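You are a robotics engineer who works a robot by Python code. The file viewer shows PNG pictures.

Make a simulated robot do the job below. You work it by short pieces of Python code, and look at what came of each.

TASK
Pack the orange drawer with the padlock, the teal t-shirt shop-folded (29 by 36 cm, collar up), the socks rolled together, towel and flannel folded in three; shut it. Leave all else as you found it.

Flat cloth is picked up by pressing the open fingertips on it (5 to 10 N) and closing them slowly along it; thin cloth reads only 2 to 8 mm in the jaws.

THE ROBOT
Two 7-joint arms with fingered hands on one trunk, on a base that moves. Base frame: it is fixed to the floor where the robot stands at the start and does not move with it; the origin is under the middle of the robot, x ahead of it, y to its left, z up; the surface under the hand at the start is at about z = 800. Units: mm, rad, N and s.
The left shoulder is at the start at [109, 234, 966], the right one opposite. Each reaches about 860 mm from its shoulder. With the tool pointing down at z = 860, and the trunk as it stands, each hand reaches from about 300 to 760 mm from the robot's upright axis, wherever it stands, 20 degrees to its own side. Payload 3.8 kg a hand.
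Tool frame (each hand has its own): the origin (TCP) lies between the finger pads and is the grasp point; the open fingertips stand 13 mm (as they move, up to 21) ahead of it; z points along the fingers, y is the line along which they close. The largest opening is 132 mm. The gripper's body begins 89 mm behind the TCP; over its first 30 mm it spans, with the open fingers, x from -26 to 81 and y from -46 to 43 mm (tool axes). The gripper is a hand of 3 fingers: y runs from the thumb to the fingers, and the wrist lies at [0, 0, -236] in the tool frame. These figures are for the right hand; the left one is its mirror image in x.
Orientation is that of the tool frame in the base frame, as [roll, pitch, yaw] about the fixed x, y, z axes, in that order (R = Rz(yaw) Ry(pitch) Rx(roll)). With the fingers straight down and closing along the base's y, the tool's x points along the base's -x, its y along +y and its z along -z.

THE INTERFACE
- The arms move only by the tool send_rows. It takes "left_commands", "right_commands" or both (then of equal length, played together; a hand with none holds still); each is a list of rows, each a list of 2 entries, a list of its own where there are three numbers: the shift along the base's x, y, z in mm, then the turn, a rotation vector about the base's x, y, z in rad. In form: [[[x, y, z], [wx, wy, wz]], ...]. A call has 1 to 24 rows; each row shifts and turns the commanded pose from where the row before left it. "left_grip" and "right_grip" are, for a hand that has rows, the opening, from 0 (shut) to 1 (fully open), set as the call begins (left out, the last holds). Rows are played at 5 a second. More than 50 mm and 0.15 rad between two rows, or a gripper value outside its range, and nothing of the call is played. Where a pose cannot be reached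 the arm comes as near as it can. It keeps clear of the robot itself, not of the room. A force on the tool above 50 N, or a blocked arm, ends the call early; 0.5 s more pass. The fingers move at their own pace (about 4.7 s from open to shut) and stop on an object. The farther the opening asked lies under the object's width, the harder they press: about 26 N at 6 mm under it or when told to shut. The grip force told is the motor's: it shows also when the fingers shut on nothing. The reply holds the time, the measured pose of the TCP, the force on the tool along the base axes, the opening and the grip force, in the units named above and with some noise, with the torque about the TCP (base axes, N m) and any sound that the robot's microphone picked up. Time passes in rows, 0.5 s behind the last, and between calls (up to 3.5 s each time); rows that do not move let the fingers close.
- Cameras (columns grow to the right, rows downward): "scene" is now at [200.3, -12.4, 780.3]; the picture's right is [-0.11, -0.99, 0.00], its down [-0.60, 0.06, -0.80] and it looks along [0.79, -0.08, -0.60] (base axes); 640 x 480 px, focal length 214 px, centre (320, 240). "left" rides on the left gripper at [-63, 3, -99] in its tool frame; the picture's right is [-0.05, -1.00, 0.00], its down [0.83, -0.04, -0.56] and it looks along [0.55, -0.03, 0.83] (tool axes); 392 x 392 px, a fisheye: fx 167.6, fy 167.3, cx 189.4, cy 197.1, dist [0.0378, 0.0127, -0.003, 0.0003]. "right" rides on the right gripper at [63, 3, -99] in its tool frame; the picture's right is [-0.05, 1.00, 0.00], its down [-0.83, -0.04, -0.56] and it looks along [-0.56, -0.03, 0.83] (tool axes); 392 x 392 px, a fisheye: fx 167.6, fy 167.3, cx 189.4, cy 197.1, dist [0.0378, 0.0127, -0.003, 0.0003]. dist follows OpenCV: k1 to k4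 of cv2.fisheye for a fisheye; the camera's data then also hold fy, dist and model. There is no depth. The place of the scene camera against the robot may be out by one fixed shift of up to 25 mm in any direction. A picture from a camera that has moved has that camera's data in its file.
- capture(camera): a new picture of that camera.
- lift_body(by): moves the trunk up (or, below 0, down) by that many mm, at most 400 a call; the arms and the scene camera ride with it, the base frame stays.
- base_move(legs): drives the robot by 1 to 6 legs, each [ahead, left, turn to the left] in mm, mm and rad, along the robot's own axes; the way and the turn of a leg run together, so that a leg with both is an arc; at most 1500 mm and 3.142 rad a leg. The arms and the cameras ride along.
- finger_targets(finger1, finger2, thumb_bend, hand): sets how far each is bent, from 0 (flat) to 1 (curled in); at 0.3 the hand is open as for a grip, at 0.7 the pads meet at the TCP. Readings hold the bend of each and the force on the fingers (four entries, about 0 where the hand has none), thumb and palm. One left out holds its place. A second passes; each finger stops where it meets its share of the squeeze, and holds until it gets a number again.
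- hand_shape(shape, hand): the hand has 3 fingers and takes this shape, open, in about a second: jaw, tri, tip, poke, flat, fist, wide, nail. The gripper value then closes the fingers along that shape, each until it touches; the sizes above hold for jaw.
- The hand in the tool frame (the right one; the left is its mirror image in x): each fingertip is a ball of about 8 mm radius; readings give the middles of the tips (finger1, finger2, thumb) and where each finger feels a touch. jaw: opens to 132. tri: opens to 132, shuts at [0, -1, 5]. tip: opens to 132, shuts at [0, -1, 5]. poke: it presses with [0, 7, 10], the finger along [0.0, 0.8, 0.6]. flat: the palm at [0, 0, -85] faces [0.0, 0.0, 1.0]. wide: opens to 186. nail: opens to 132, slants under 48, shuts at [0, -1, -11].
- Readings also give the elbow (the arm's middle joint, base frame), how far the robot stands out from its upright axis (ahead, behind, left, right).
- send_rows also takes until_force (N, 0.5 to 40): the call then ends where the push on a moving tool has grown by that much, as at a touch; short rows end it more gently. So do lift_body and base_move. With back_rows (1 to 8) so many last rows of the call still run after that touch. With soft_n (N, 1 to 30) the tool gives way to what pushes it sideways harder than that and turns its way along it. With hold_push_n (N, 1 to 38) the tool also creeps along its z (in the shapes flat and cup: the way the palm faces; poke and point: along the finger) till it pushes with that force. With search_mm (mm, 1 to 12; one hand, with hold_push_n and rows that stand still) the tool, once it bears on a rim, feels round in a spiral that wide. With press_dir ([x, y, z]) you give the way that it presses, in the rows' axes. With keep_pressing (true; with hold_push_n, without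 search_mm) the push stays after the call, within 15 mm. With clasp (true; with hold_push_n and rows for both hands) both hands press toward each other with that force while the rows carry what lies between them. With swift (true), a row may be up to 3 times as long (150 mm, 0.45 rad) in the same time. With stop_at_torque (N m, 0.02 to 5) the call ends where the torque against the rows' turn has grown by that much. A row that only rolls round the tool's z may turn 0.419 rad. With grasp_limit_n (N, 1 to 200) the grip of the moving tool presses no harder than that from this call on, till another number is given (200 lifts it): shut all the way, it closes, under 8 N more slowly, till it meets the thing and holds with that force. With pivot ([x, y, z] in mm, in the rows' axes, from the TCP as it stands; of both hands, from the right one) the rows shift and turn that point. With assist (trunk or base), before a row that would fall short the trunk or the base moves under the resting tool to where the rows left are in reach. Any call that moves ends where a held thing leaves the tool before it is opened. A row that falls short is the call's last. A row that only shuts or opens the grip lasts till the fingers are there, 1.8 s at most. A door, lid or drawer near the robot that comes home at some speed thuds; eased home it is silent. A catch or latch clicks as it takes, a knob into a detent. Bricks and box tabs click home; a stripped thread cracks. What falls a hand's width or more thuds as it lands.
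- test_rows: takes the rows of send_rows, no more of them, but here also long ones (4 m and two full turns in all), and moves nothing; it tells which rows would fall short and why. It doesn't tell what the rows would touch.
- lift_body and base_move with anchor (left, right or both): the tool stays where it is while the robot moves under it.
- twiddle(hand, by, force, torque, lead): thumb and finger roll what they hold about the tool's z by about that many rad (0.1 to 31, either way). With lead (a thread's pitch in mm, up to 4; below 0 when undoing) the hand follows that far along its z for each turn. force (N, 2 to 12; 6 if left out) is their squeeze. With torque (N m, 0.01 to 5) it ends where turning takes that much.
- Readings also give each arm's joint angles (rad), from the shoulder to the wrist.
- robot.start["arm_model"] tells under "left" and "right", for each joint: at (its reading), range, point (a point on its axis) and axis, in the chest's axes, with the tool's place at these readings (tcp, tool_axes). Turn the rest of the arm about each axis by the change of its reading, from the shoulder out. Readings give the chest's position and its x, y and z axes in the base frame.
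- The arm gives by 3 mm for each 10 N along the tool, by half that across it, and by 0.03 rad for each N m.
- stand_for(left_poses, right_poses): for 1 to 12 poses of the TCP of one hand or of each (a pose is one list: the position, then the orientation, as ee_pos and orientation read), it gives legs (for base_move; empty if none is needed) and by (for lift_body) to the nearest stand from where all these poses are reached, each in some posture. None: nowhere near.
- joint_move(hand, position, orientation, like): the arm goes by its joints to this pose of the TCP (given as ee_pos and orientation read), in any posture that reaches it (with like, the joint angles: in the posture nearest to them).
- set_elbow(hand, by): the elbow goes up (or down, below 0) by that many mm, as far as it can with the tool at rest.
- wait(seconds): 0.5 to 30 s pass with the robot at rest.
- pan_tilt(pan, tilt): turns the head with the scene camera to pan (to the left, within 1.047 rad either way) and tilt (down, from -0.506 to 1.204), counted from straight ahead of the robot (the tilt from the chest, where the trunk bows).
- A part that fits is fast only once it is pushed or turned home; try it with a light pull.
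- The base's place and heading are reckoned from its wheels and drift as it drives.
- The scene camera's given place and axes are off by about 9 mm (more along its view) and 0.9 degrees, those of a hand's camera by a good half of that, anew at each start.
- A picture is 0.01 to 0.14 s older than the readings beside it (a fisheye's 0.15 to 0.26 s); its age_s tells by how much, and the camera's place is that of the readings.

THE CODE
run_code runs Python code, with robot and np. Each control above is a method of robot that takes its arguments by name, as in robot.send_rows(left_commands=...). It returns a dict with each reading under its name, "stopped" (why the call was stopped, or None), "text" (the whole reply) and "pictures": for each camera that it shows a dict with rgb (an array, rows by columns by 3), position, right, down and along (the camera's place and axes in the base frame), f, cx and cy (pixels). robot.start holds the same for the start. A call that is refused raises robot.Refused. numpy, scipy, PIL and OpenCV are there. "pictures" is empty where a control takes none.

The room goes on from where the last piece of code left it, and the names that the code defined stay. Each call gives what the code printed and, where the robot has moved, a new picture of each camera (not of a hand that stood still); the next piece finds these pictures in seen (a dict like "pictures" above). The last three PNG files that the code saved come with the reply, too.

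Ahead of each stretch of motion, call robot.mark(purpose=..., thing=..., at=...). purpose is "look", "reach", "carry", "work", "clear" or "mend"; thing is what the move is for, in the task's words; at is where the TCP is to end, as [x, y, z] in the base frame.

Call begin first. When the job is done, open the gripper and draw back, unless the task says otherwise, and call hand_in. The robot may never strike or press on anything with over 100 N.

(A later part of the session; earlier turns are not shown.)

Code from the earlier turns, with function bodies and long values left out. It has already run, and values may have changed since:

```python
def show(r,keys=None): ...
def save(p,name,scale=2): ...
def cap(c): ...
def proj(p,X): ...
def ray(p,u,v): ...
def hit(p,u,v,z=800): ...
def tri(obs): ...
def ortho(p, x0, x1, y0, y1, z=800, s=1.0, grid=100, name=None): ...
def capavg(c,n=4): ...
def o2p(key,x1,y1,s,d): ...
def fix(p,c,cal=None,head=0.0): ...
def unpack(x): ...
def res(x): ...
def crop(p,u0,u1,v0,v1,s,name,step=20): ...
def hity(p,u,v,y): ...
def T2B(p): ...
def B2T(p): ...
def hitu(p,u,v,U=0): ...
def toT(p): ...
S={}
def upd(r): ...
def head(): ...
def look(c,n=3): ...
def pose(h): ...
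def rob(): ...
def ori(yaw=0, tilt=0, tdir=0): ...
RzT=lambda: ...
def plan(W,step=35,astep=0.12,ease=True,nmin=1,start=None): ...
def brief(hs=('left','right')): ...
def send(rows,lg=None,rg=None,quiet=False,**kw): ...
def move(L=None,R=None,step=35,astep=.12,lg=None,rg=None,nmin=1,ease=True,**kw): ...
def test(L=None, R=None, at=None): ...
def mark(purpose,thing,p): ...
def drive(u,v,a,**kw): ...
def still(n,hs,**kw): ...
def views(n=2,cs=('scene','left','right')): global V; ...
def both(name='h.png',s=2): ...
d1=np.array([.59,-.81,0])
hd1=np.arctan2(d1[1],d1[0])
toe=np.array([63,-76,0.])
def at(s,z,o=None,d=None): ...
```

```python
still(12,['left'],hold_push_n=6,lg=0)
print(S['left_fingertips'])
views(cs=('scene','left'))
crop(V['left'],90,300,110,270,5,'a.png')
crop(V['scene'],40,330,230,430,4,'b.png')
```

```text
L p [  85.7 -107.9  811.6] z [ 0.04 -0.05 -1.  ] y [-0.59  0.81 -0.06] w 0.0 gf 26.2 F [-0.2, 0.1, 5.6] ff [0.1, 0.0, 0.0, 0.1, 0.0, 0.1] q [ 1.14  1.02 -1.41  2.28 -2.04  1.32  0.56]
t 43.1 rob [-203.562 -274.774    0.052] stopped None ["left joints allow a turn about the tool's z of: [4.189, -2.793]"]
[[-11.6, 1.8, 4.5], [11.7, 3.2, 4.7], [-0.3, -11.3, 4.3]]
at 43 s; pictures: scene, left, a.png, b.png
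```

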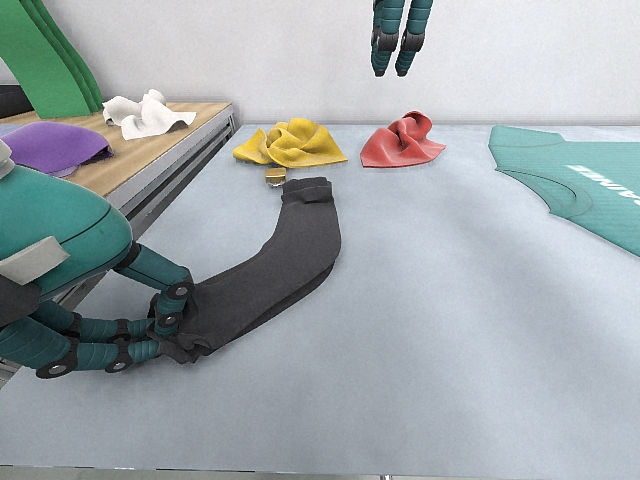

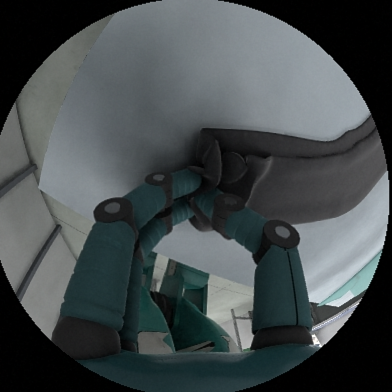

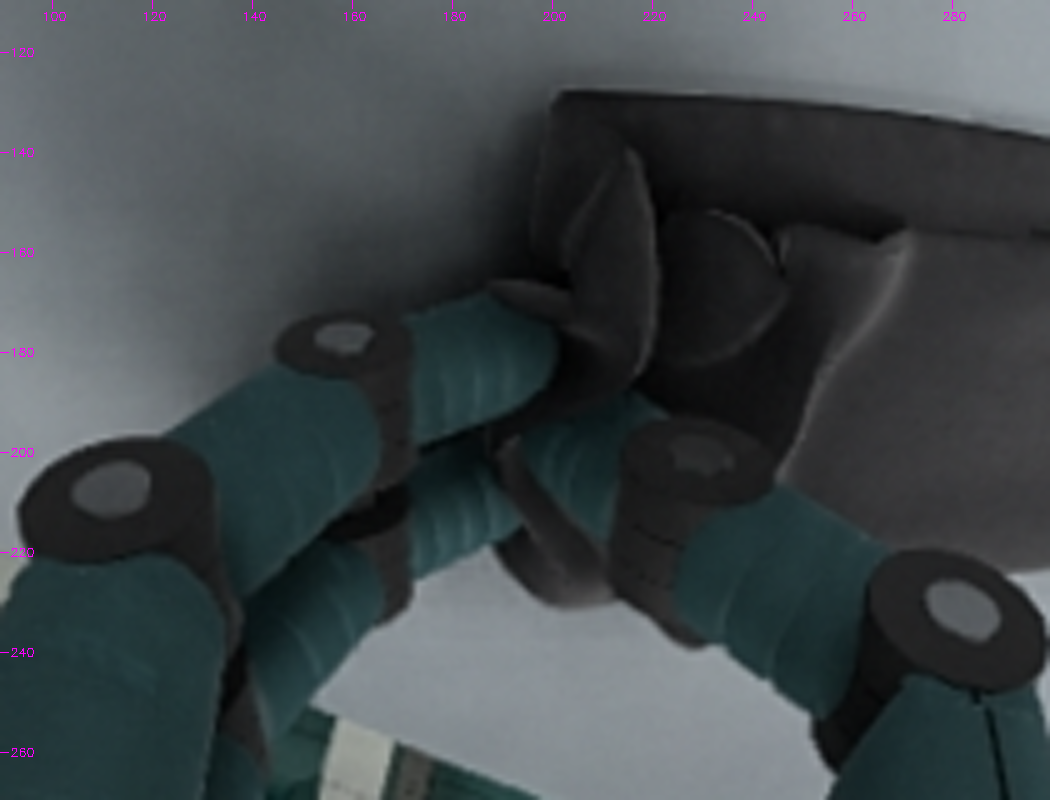

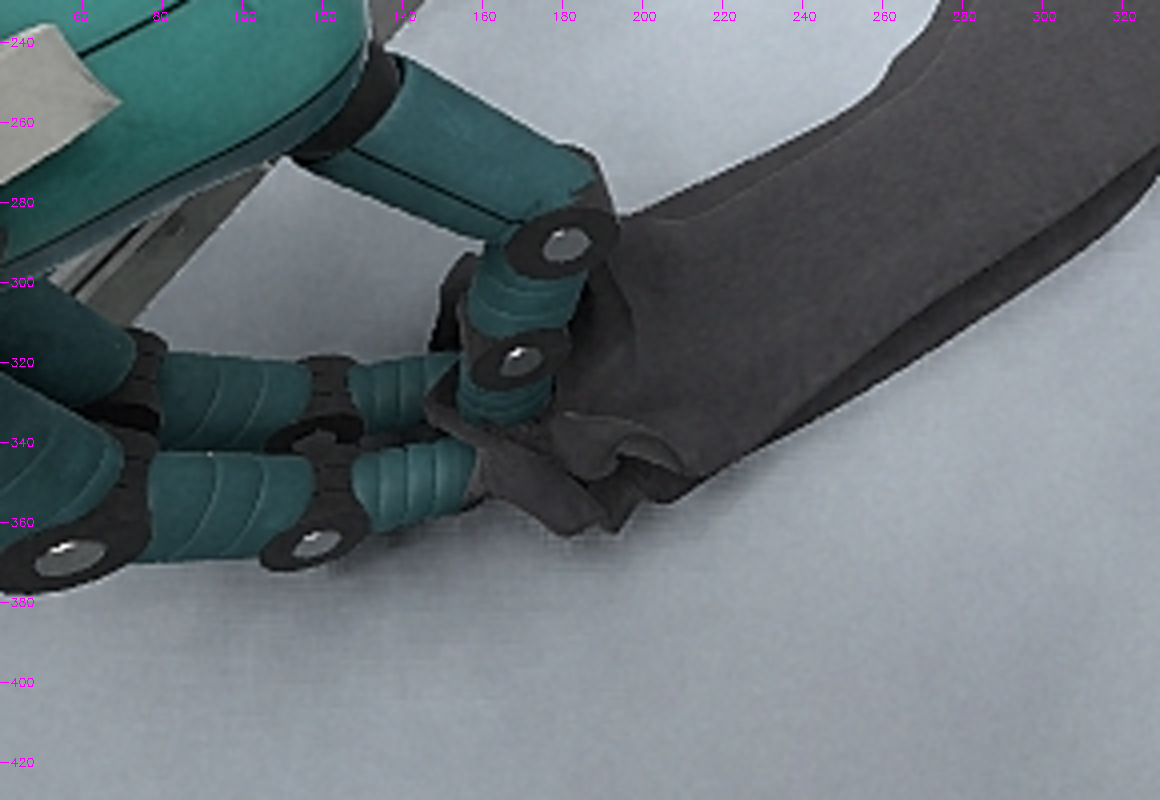

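```python
Lw=[(at(48,848),ori(.63,-.15,hd1)),(at(88,862),ori(.63,-.55,hd1)),(at(118,842),ori(.63,-.85,hd1))]
Rw=[([300,-450,1000],ori(1.3)),([250,-560,1000],ori(1.1)),([220,-620,1000],ori(1.0))]
test(L=Lw,R=Rw)
```

```text
every row is in reach
at 43 s; pictures: scene
```

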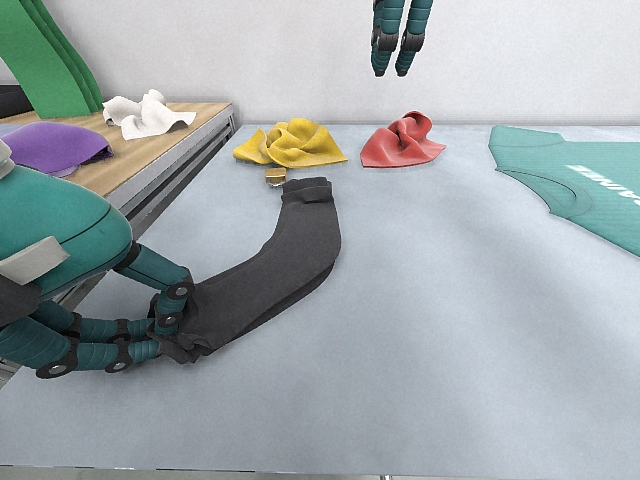

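```python
mark('work','socks',at(118,845))
Lw[-1]=(at(118,845),ori(.63,-.85,hd1))
move(L=Lw,R=Rw,step=25,astep=.09)
views();both()
crop(V['scene'],100,400,180,420,4,'b.png')
```

```text
L p [ 132.1 -171.5  843.3] z [-0.44  0.61 -0.66] y [-0.39  0.53  0.75] w 0.3 gf 26.2 F [-0.7, 0.1, 0.4] ff [0.0, 0.0, 0.0, 0.1, 0.0, 0.0] q [ 1.64  0.2  -1.86  1.18 -1.19  1.82  0.26]
R p [ 220.3 -619.9 1000.2] z [-0. -0. -1.] y [-0.84  0.54  0.  ] w 59.3 gf 0.0 F [-0.4, -0.3, -0.5] ff [0.0, 0.0, 0.0, 0.1, 0.0, 0.1] q [ 1.19  1.51 -0.94  1.9   1.69 -1.59 -1.84]
t 46.7 rob [-203.576 -274.675    0.052] stopped None ["left joints allow a turn about the tool's z of: [3.316, -2.967]", "right joints allow a turn about the tool's z of: [4.712, -1.047]"]
at 47 s; pictures: scene, right, left, h.png, b.png
```

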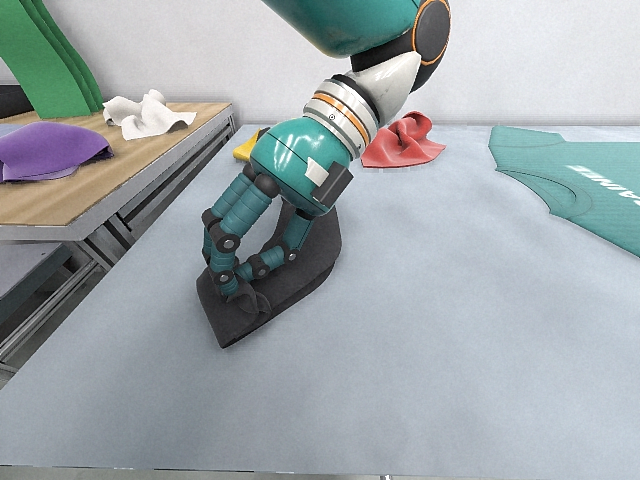

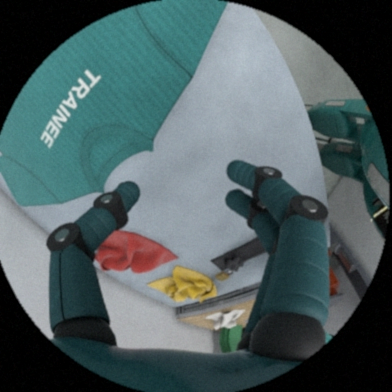

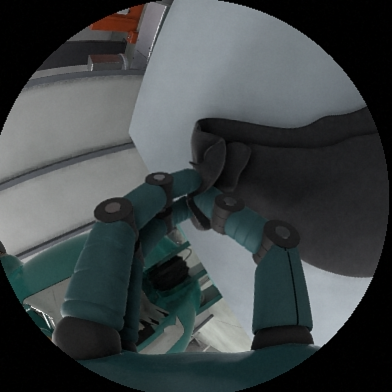

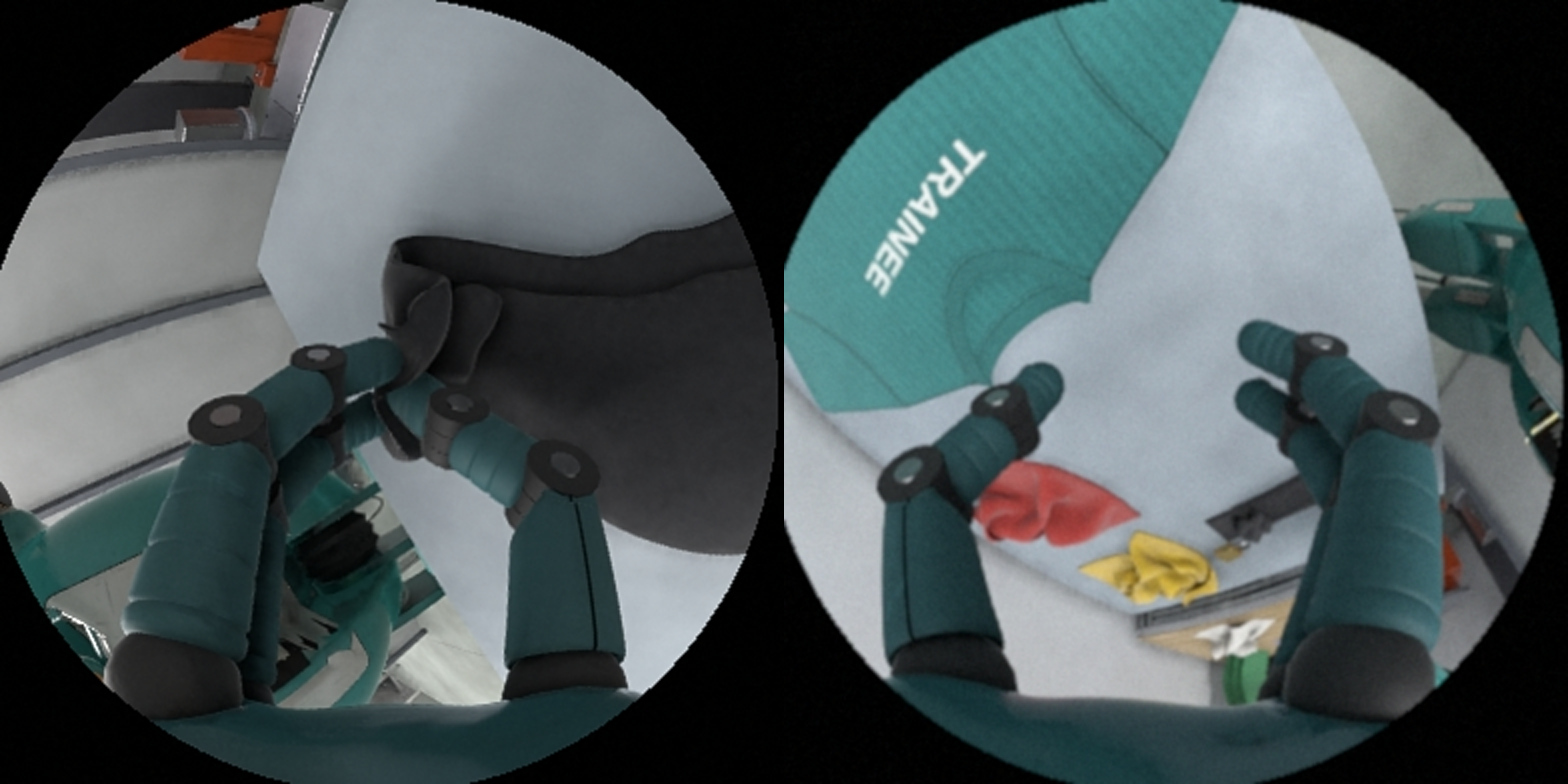

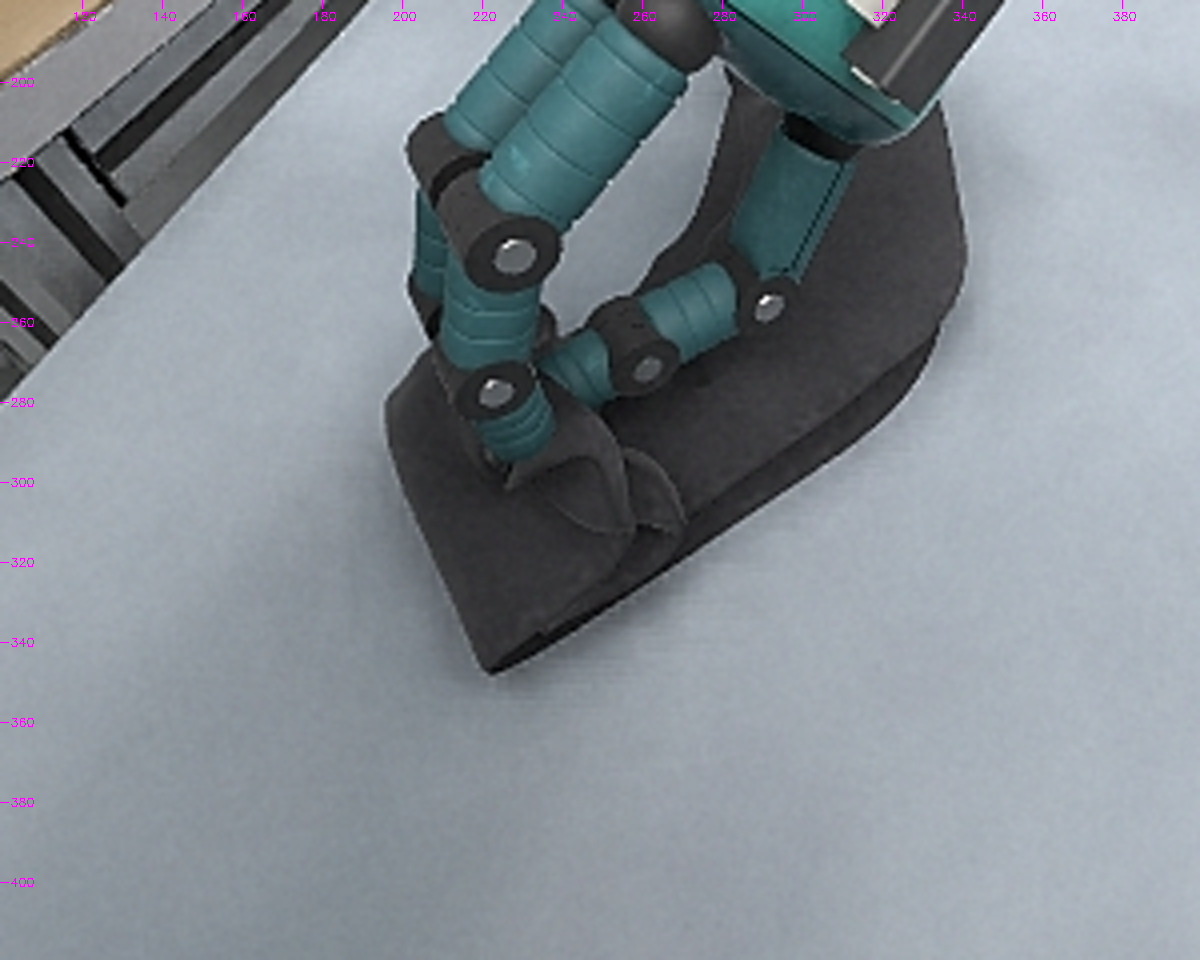

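```python
mark('work','socks',at(133,829))
move(L=[(at(133,829),ori(.63,-.55,hd1))],step=12,astep=.09)
mark('clear','socks',at(100,900))
move(L=[at(137,835)],lg=.22,nmin=5,ease=False)
move(L=[(at(150,865),ori(.63,-.4,hd1)),(at(95,905),ori(.63,.1,hd1))],lg=.5,step=25,astep=.1)
views(cs=('scene','left'))
crop(V['scene'],100,400,180,420,4,'b.png')
crop(V['left'],90,330,60,260,5,'a.png')
ortho(V['left'],0,400,-350,0,z=808,s=2.5,grid=25,name='c.png');
```

```text
L p [ 141.7 -183.9  829.2] z [-0.31  0.43 -0.85] y [-0.5   0.69  0.53] w 0.3 gf 26.0 F [-0.7, 0.1, 1.1] ff [0.0, 0.0, 0.0, 0.1, 0.1, 0.0] q [ 1.66  0.35 -1.81  1.44 -1.3   1.56  0.35]
t 48.0 rob [-203.562 -274.774    0.052] stopped None ["left joints allow a turn about the tool's z of: [3.316, -2.967]"]
L p [ 143.  -187.1  834.6] z [-0.31  0.43 -0.85] y [-0.5   0.69  0.53] w 31.2 gf 0.1 F [-0.6, 0.0, 0.3] ff [0.1, 0.1, 0.1, 0.0, 0.0, 0.0] q [ 1.67  0.35 -1.8   1.43 -1.29  1.57  0.35]
t 49.2 rob [-203.562 -274.774    0.052] stopped None ["left joints allow a turn about the tool's z of: [3.316, -3.142]"]
L p [ 119.7 -152.7  904.8] z [ 0.06 -0.09 -0.99] y [-0.58  0.8  -0.11] w 64.7 gf 0.0 F [0.0, -0.2, 0.2] ff [0.1, 0.0, 0.0, 0.0, 0.0, 0.0] q [ 1.72  1.   -1.7   2.26 -1.7   1.09  0.64]
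t 51.5 rob [-203.562 -274.774    0.052] stopped None ["left joints allow a turn about the tool's z of: [3.665, -2.269]"]
at 51 s; pictures: scene, left, b.png, a.png, c.png
```

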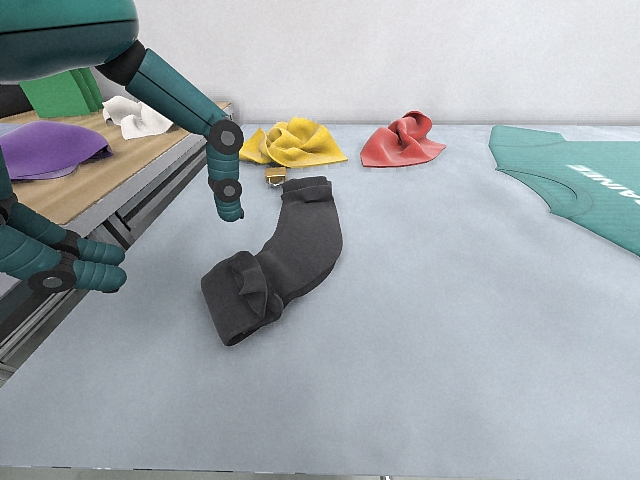

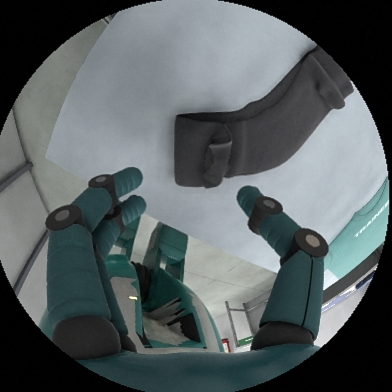

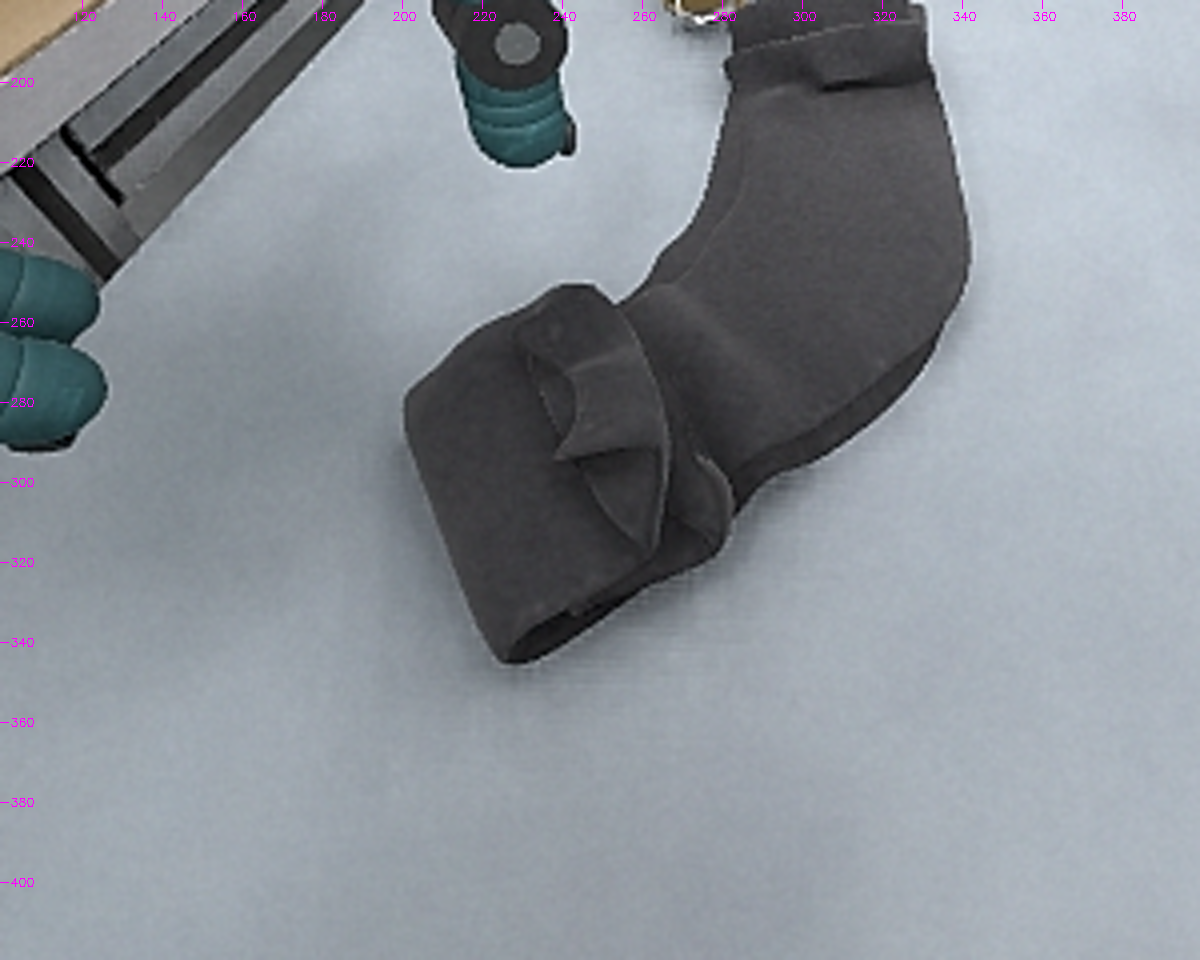

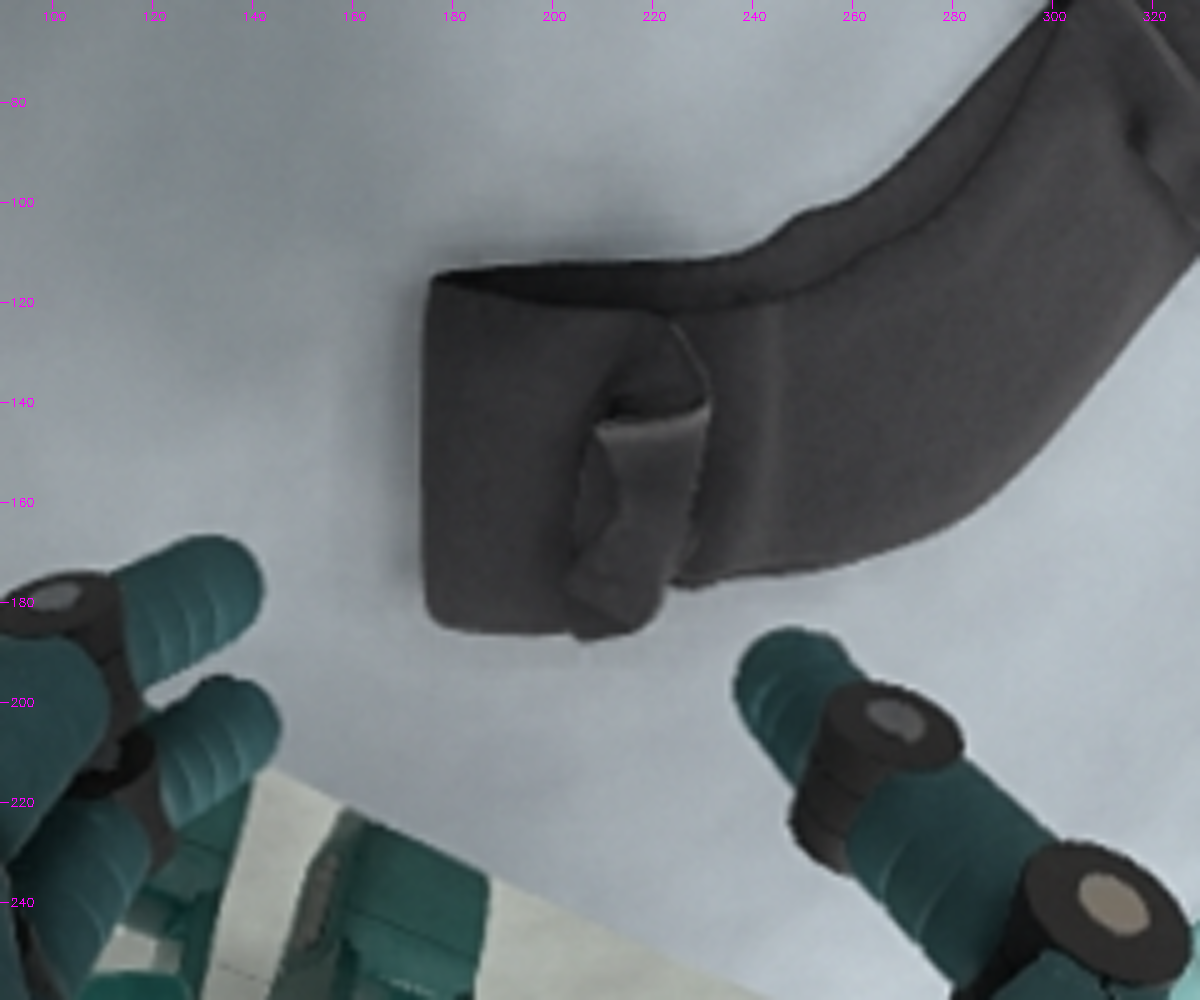

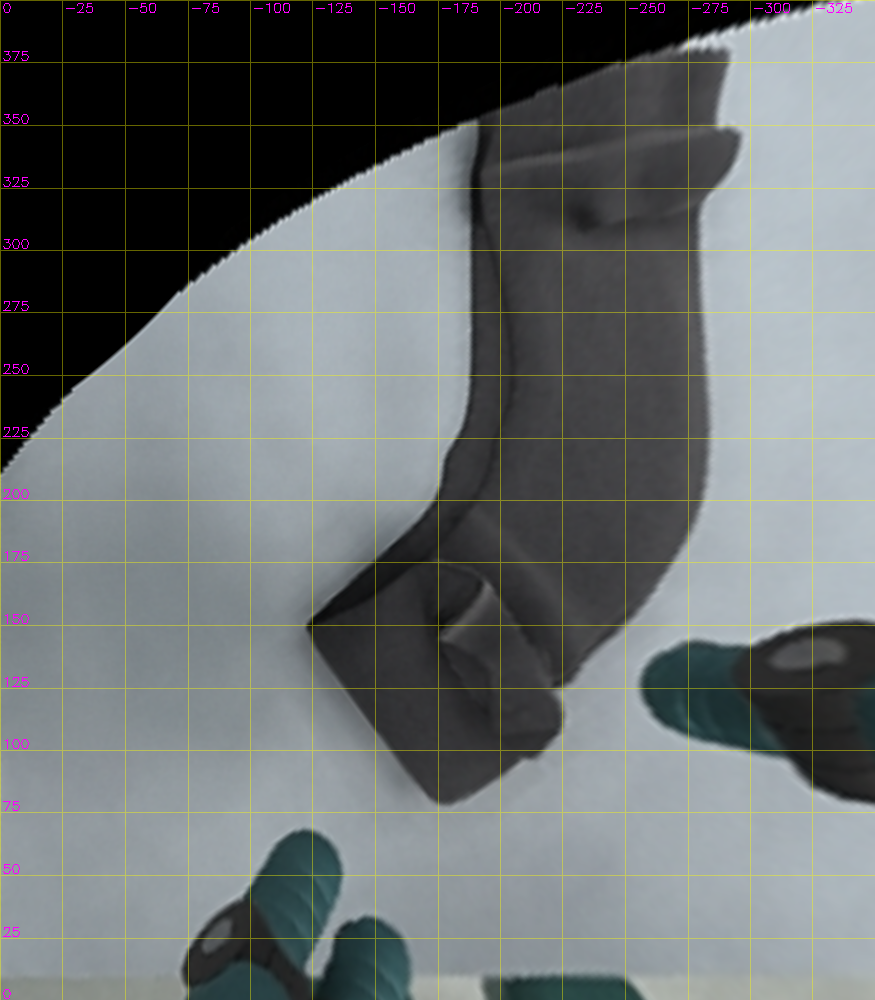

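```python
s,l=V['scene'],V['left']
for n,a,b in[('near',(226,344),(176,183)),('far',(201,280),(175.5,115)),('tip1',(238,294),(204,176)),('tip2',(231,269),(208.5,145)),('ridge',(262,318),(215,186))]:
    print(n,tri([(s,*a),(l,*b)]))
```

```text
near (array([  77.861, -175.564,  806.312]), [0.5528043749754532, 0.5528043749754181])
far (array([ 148.394, -122.074,  802.736]), [0.3992093649172181, 0.39920936491725983])
tip1 (array([ 114.033, -184.85 ,  833.258]), [2.8566146432815094, 2.856614643281451])
tip2 (array([ 145.361, -166.393,  829.159]), [1.8852665039509875, 1.8852665039509138])
ridge (array([ 103.6  , -210.32 ,  817.546]), [8.290973427394695, 8.290973427394684])
at 51 s; pictures: none, as the robot has not moved
```

```python
o2=np.array([113.5,-148.5,0.])
o=ori(.63,.4,hd1)
test(L=[(at(15,850,o2),o),at(27,826,o2),at(27,816,o2)])
mark('reach','socks',at(27,826,o2))
move(L=[(at(17,856,o2),o),at(24,832,o2)],lg=.5,step=20)
move(L=[at(25,820,o2)],step=4,until_force=2,ease=False)
views(cs=('scene','left'))
crop(V['scene'],100,400,180,420,4,'b.png')
crop(V['left'],90,330,60,260,5,'a.png')
```

```text
every row is in reach
L p [ 127.8 -168.1  832.6] z [ 0.23 -0.31 -0.92] y [-0.55  0.74 -0.39] w 64.7 gf 0.2 F [0.4, -0.1, -0.1] ff [0.1, 0.0, 0.0, 0.0, 0.1, 0.0] q [ 1.43  1.04 -1.74  2.3  -2.29  0.86  0.84]
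t 53.0 rob [-203.562 -274.774    0.052] stopped None ["left joints allow a turn about the tool's z of: [4.712, -3.491]"]
L p [ 127.4 -168.3  825.2] z [ 0.23 -0.31 -0.92] y [-0.55  0.74 -0.39] w 64.7 gf 0.1 F [0.5, 0.2, 1.6] ff [1.6, 0.0, 0.0, 0.0, 0.0, 0.0] q [ 1.41  1.03 -1.74  2.29 -2.3   0.86  0.84]
t 54.3 rob [-203.562 -274.774    0.052] stopped stopped in row 4 (left hand): the force on the tool changed by as much as was asked; the commanded pose now lies on the row's line, as far along as the tool got ["left joints allow a turn about the tool's z of: [4.712, -3.491]", "stopped in row 4 (left hand): the force on the tool changed by as much as was asked; the commanded pose now lies on the row's line, as far along as the tool got"]
at 54 s; pictures: scene, left, b.png, a.png
```

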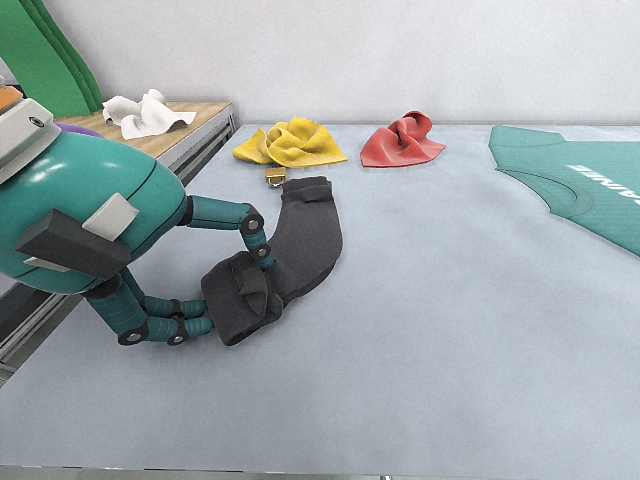

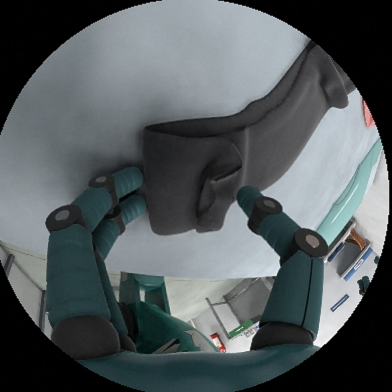

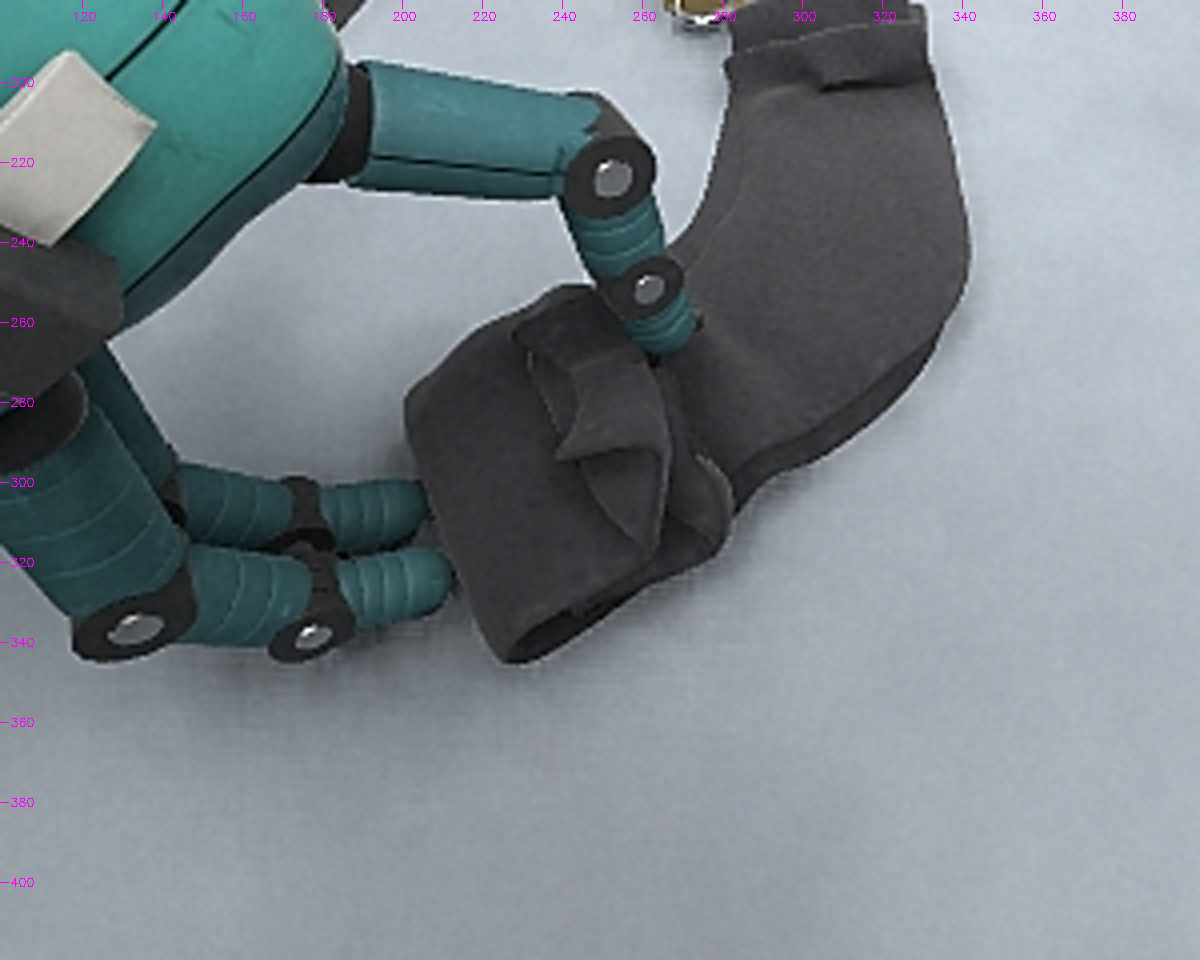

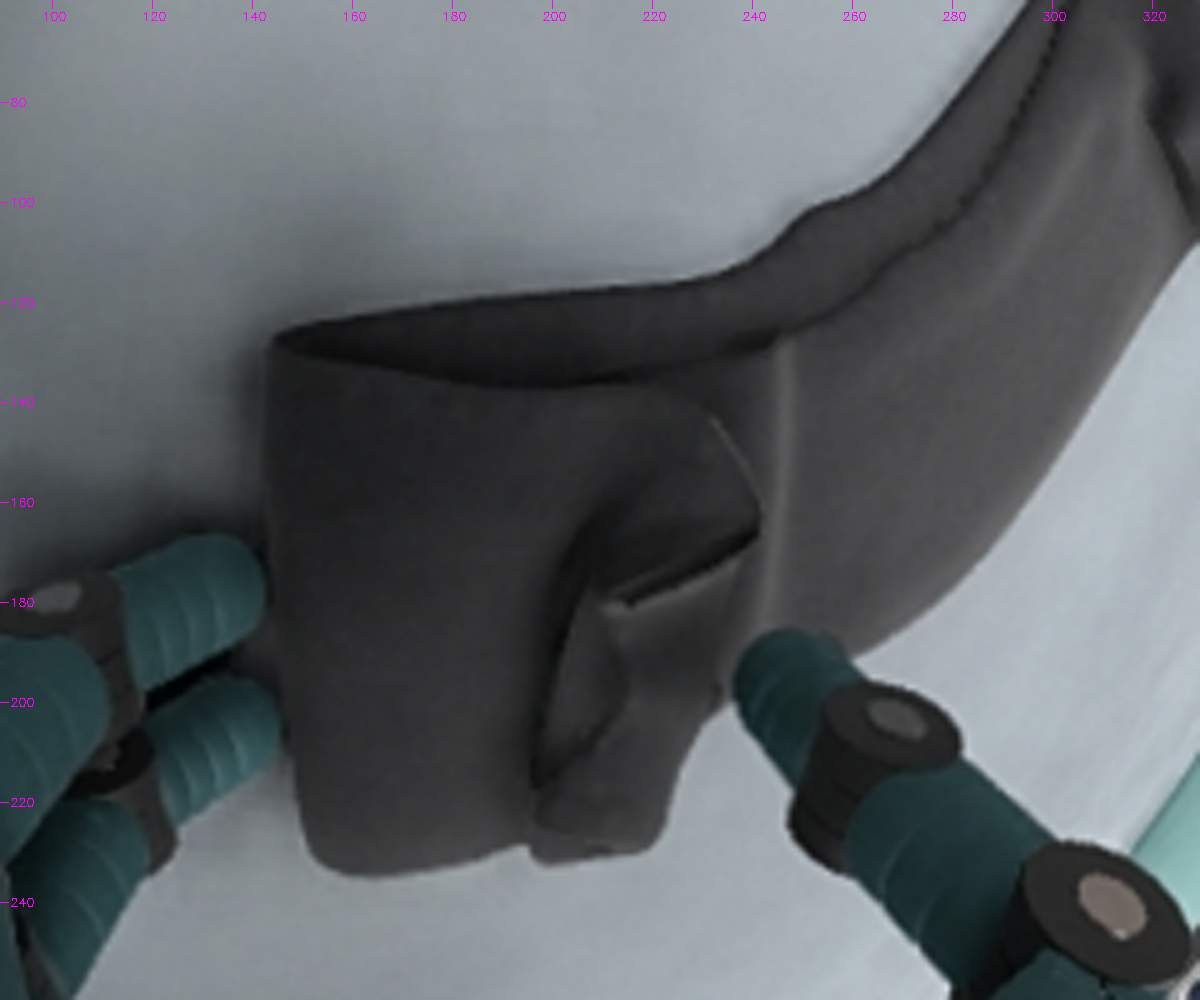

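```python
mark('work','socks',at(26,817,o2))
move(L=[at(26,816.6,o2)],lg=.15,nmin=9,ease=False)
print(S['left_fingertips'])
views(cs=('scene','left'))
crop(V['scene'],100,400,180,420,4,'b.png')
crop(V['left'],90,330,60,260,5,'a.png')
```

```text
L p [ 129.4 -169.9  816.4] z [ 0.23 -0.31 -0.92] y [-0.55  0.74 -0.39] w 12.7 gf 0.6 F [0.3, 0.0, 0.3] ff [0.1, 0.1, 0.0, 0.0, 0.0, 0.0] q [ 1.39  1.01 -1.74  2.27 -2.32  0.86  0.84]
t 56.6 rob [-203.562 -274.774    0.052] stopped None ["left joints allow a turn about the tool's z of: [4.712, -3.491]"]
[[-12.2, 12.5, 5.3], [11.7, 13.1, 5.4], [-0.3, -13.0, 3.5]]
at 57 s; pictures: scene, left, b.png, a.png
```

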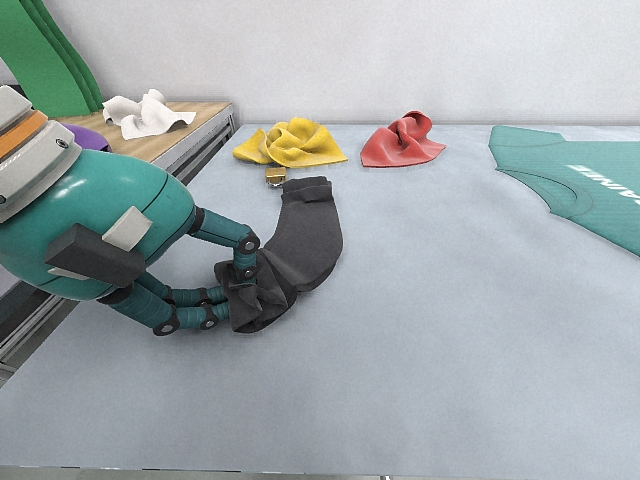

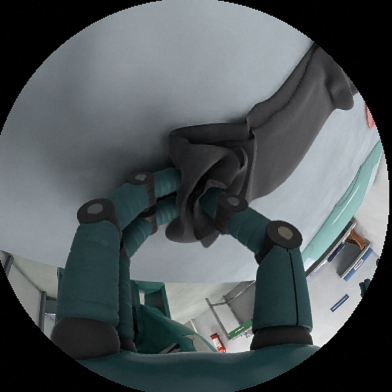

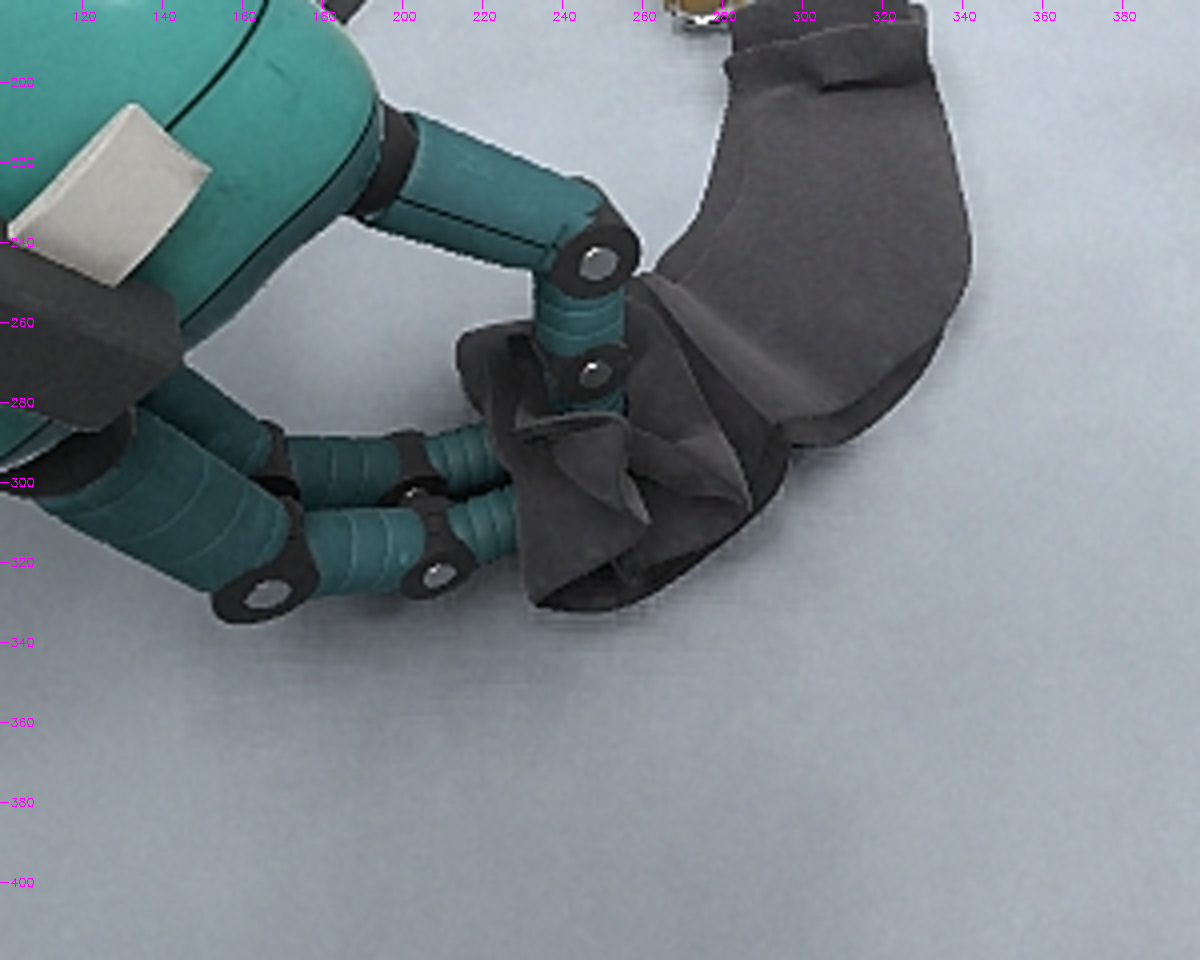

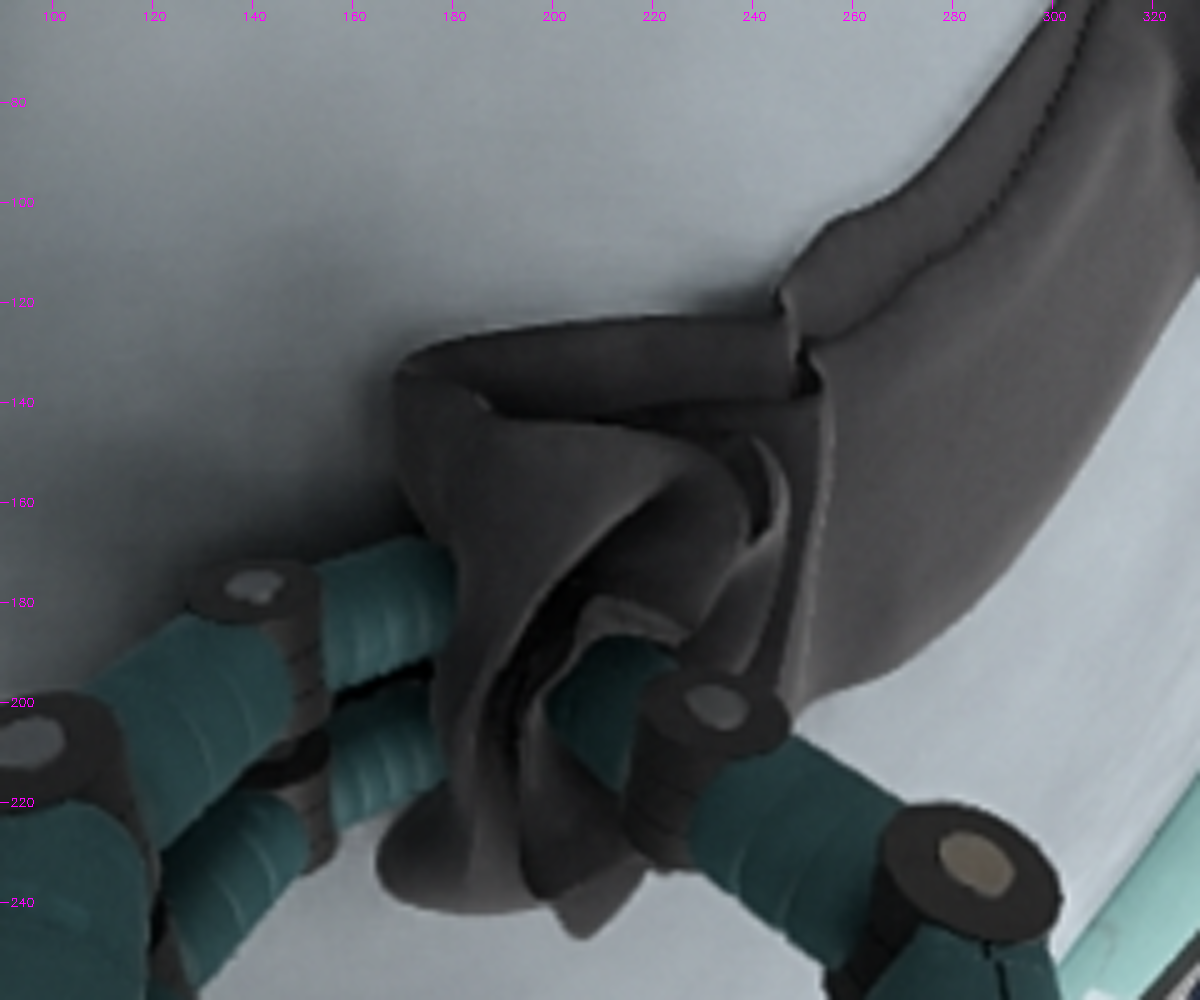

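```python
def rori(hd,tilt): return ori(hd+np.pi/2,tilt,hd)
Lw=[([130,-170,850],rori(-.92,.1)),([152,-196,872],rori(-.75,-.35)),([184,-214,856],rori(-.55,-.7))]
test(L=Lw+[([198,-219,834],rori(-.45,-.6))])
mark('work','socks',[198,-219,834])
still(4,['left'],lg=0)
move(L=Lw,step=18,astep=.1)
views(cs=('scene','left'))
crop(V['scene'],150,400,150,370,4,'b.png')
crop(V['left'],90,330,60,260,5,'a.png')
```

```text
every row is in reach
L p [ 129.4 -170.   816.6] z [ 0.23 -0.31 -0.92] y [-0.55  0.74 -0.39] w 9.9 gf 25.8 F [0.5, -0.4, 0.9] ff [0.1, 0.0, 0.1, 0.1, 0.0, 0.0] q [ 1.39  1.01 -1.74  2.27 -2.32  0.86  0.84]
t 57.9 rob [-203.562 -274.774    0.052] stopped None ["left joints allow a turn about the tool's z of: [4.712, -3.491]"]
L p [ 183.1 -214.   855.4] z [-0.55  0.34 -0.77] y [-0.65  0.4   0.64] w 8.1 gf 25.9 F [-0.7, -0.1, 0.2] ff [0.0, 0.0, 0.0, 0.0, 0.0, 0.0] q [ 1.62  0.18 -1.74  0.86 -1.1   1.81  0.35]
t 61.2 rob [-203.562 -274.774    0.052] stopped None ["left joints allow a turn about the tool's z of: [3.316, -2.793]"]
at 61 s; pictures: scene, left, b.png, a.png
```

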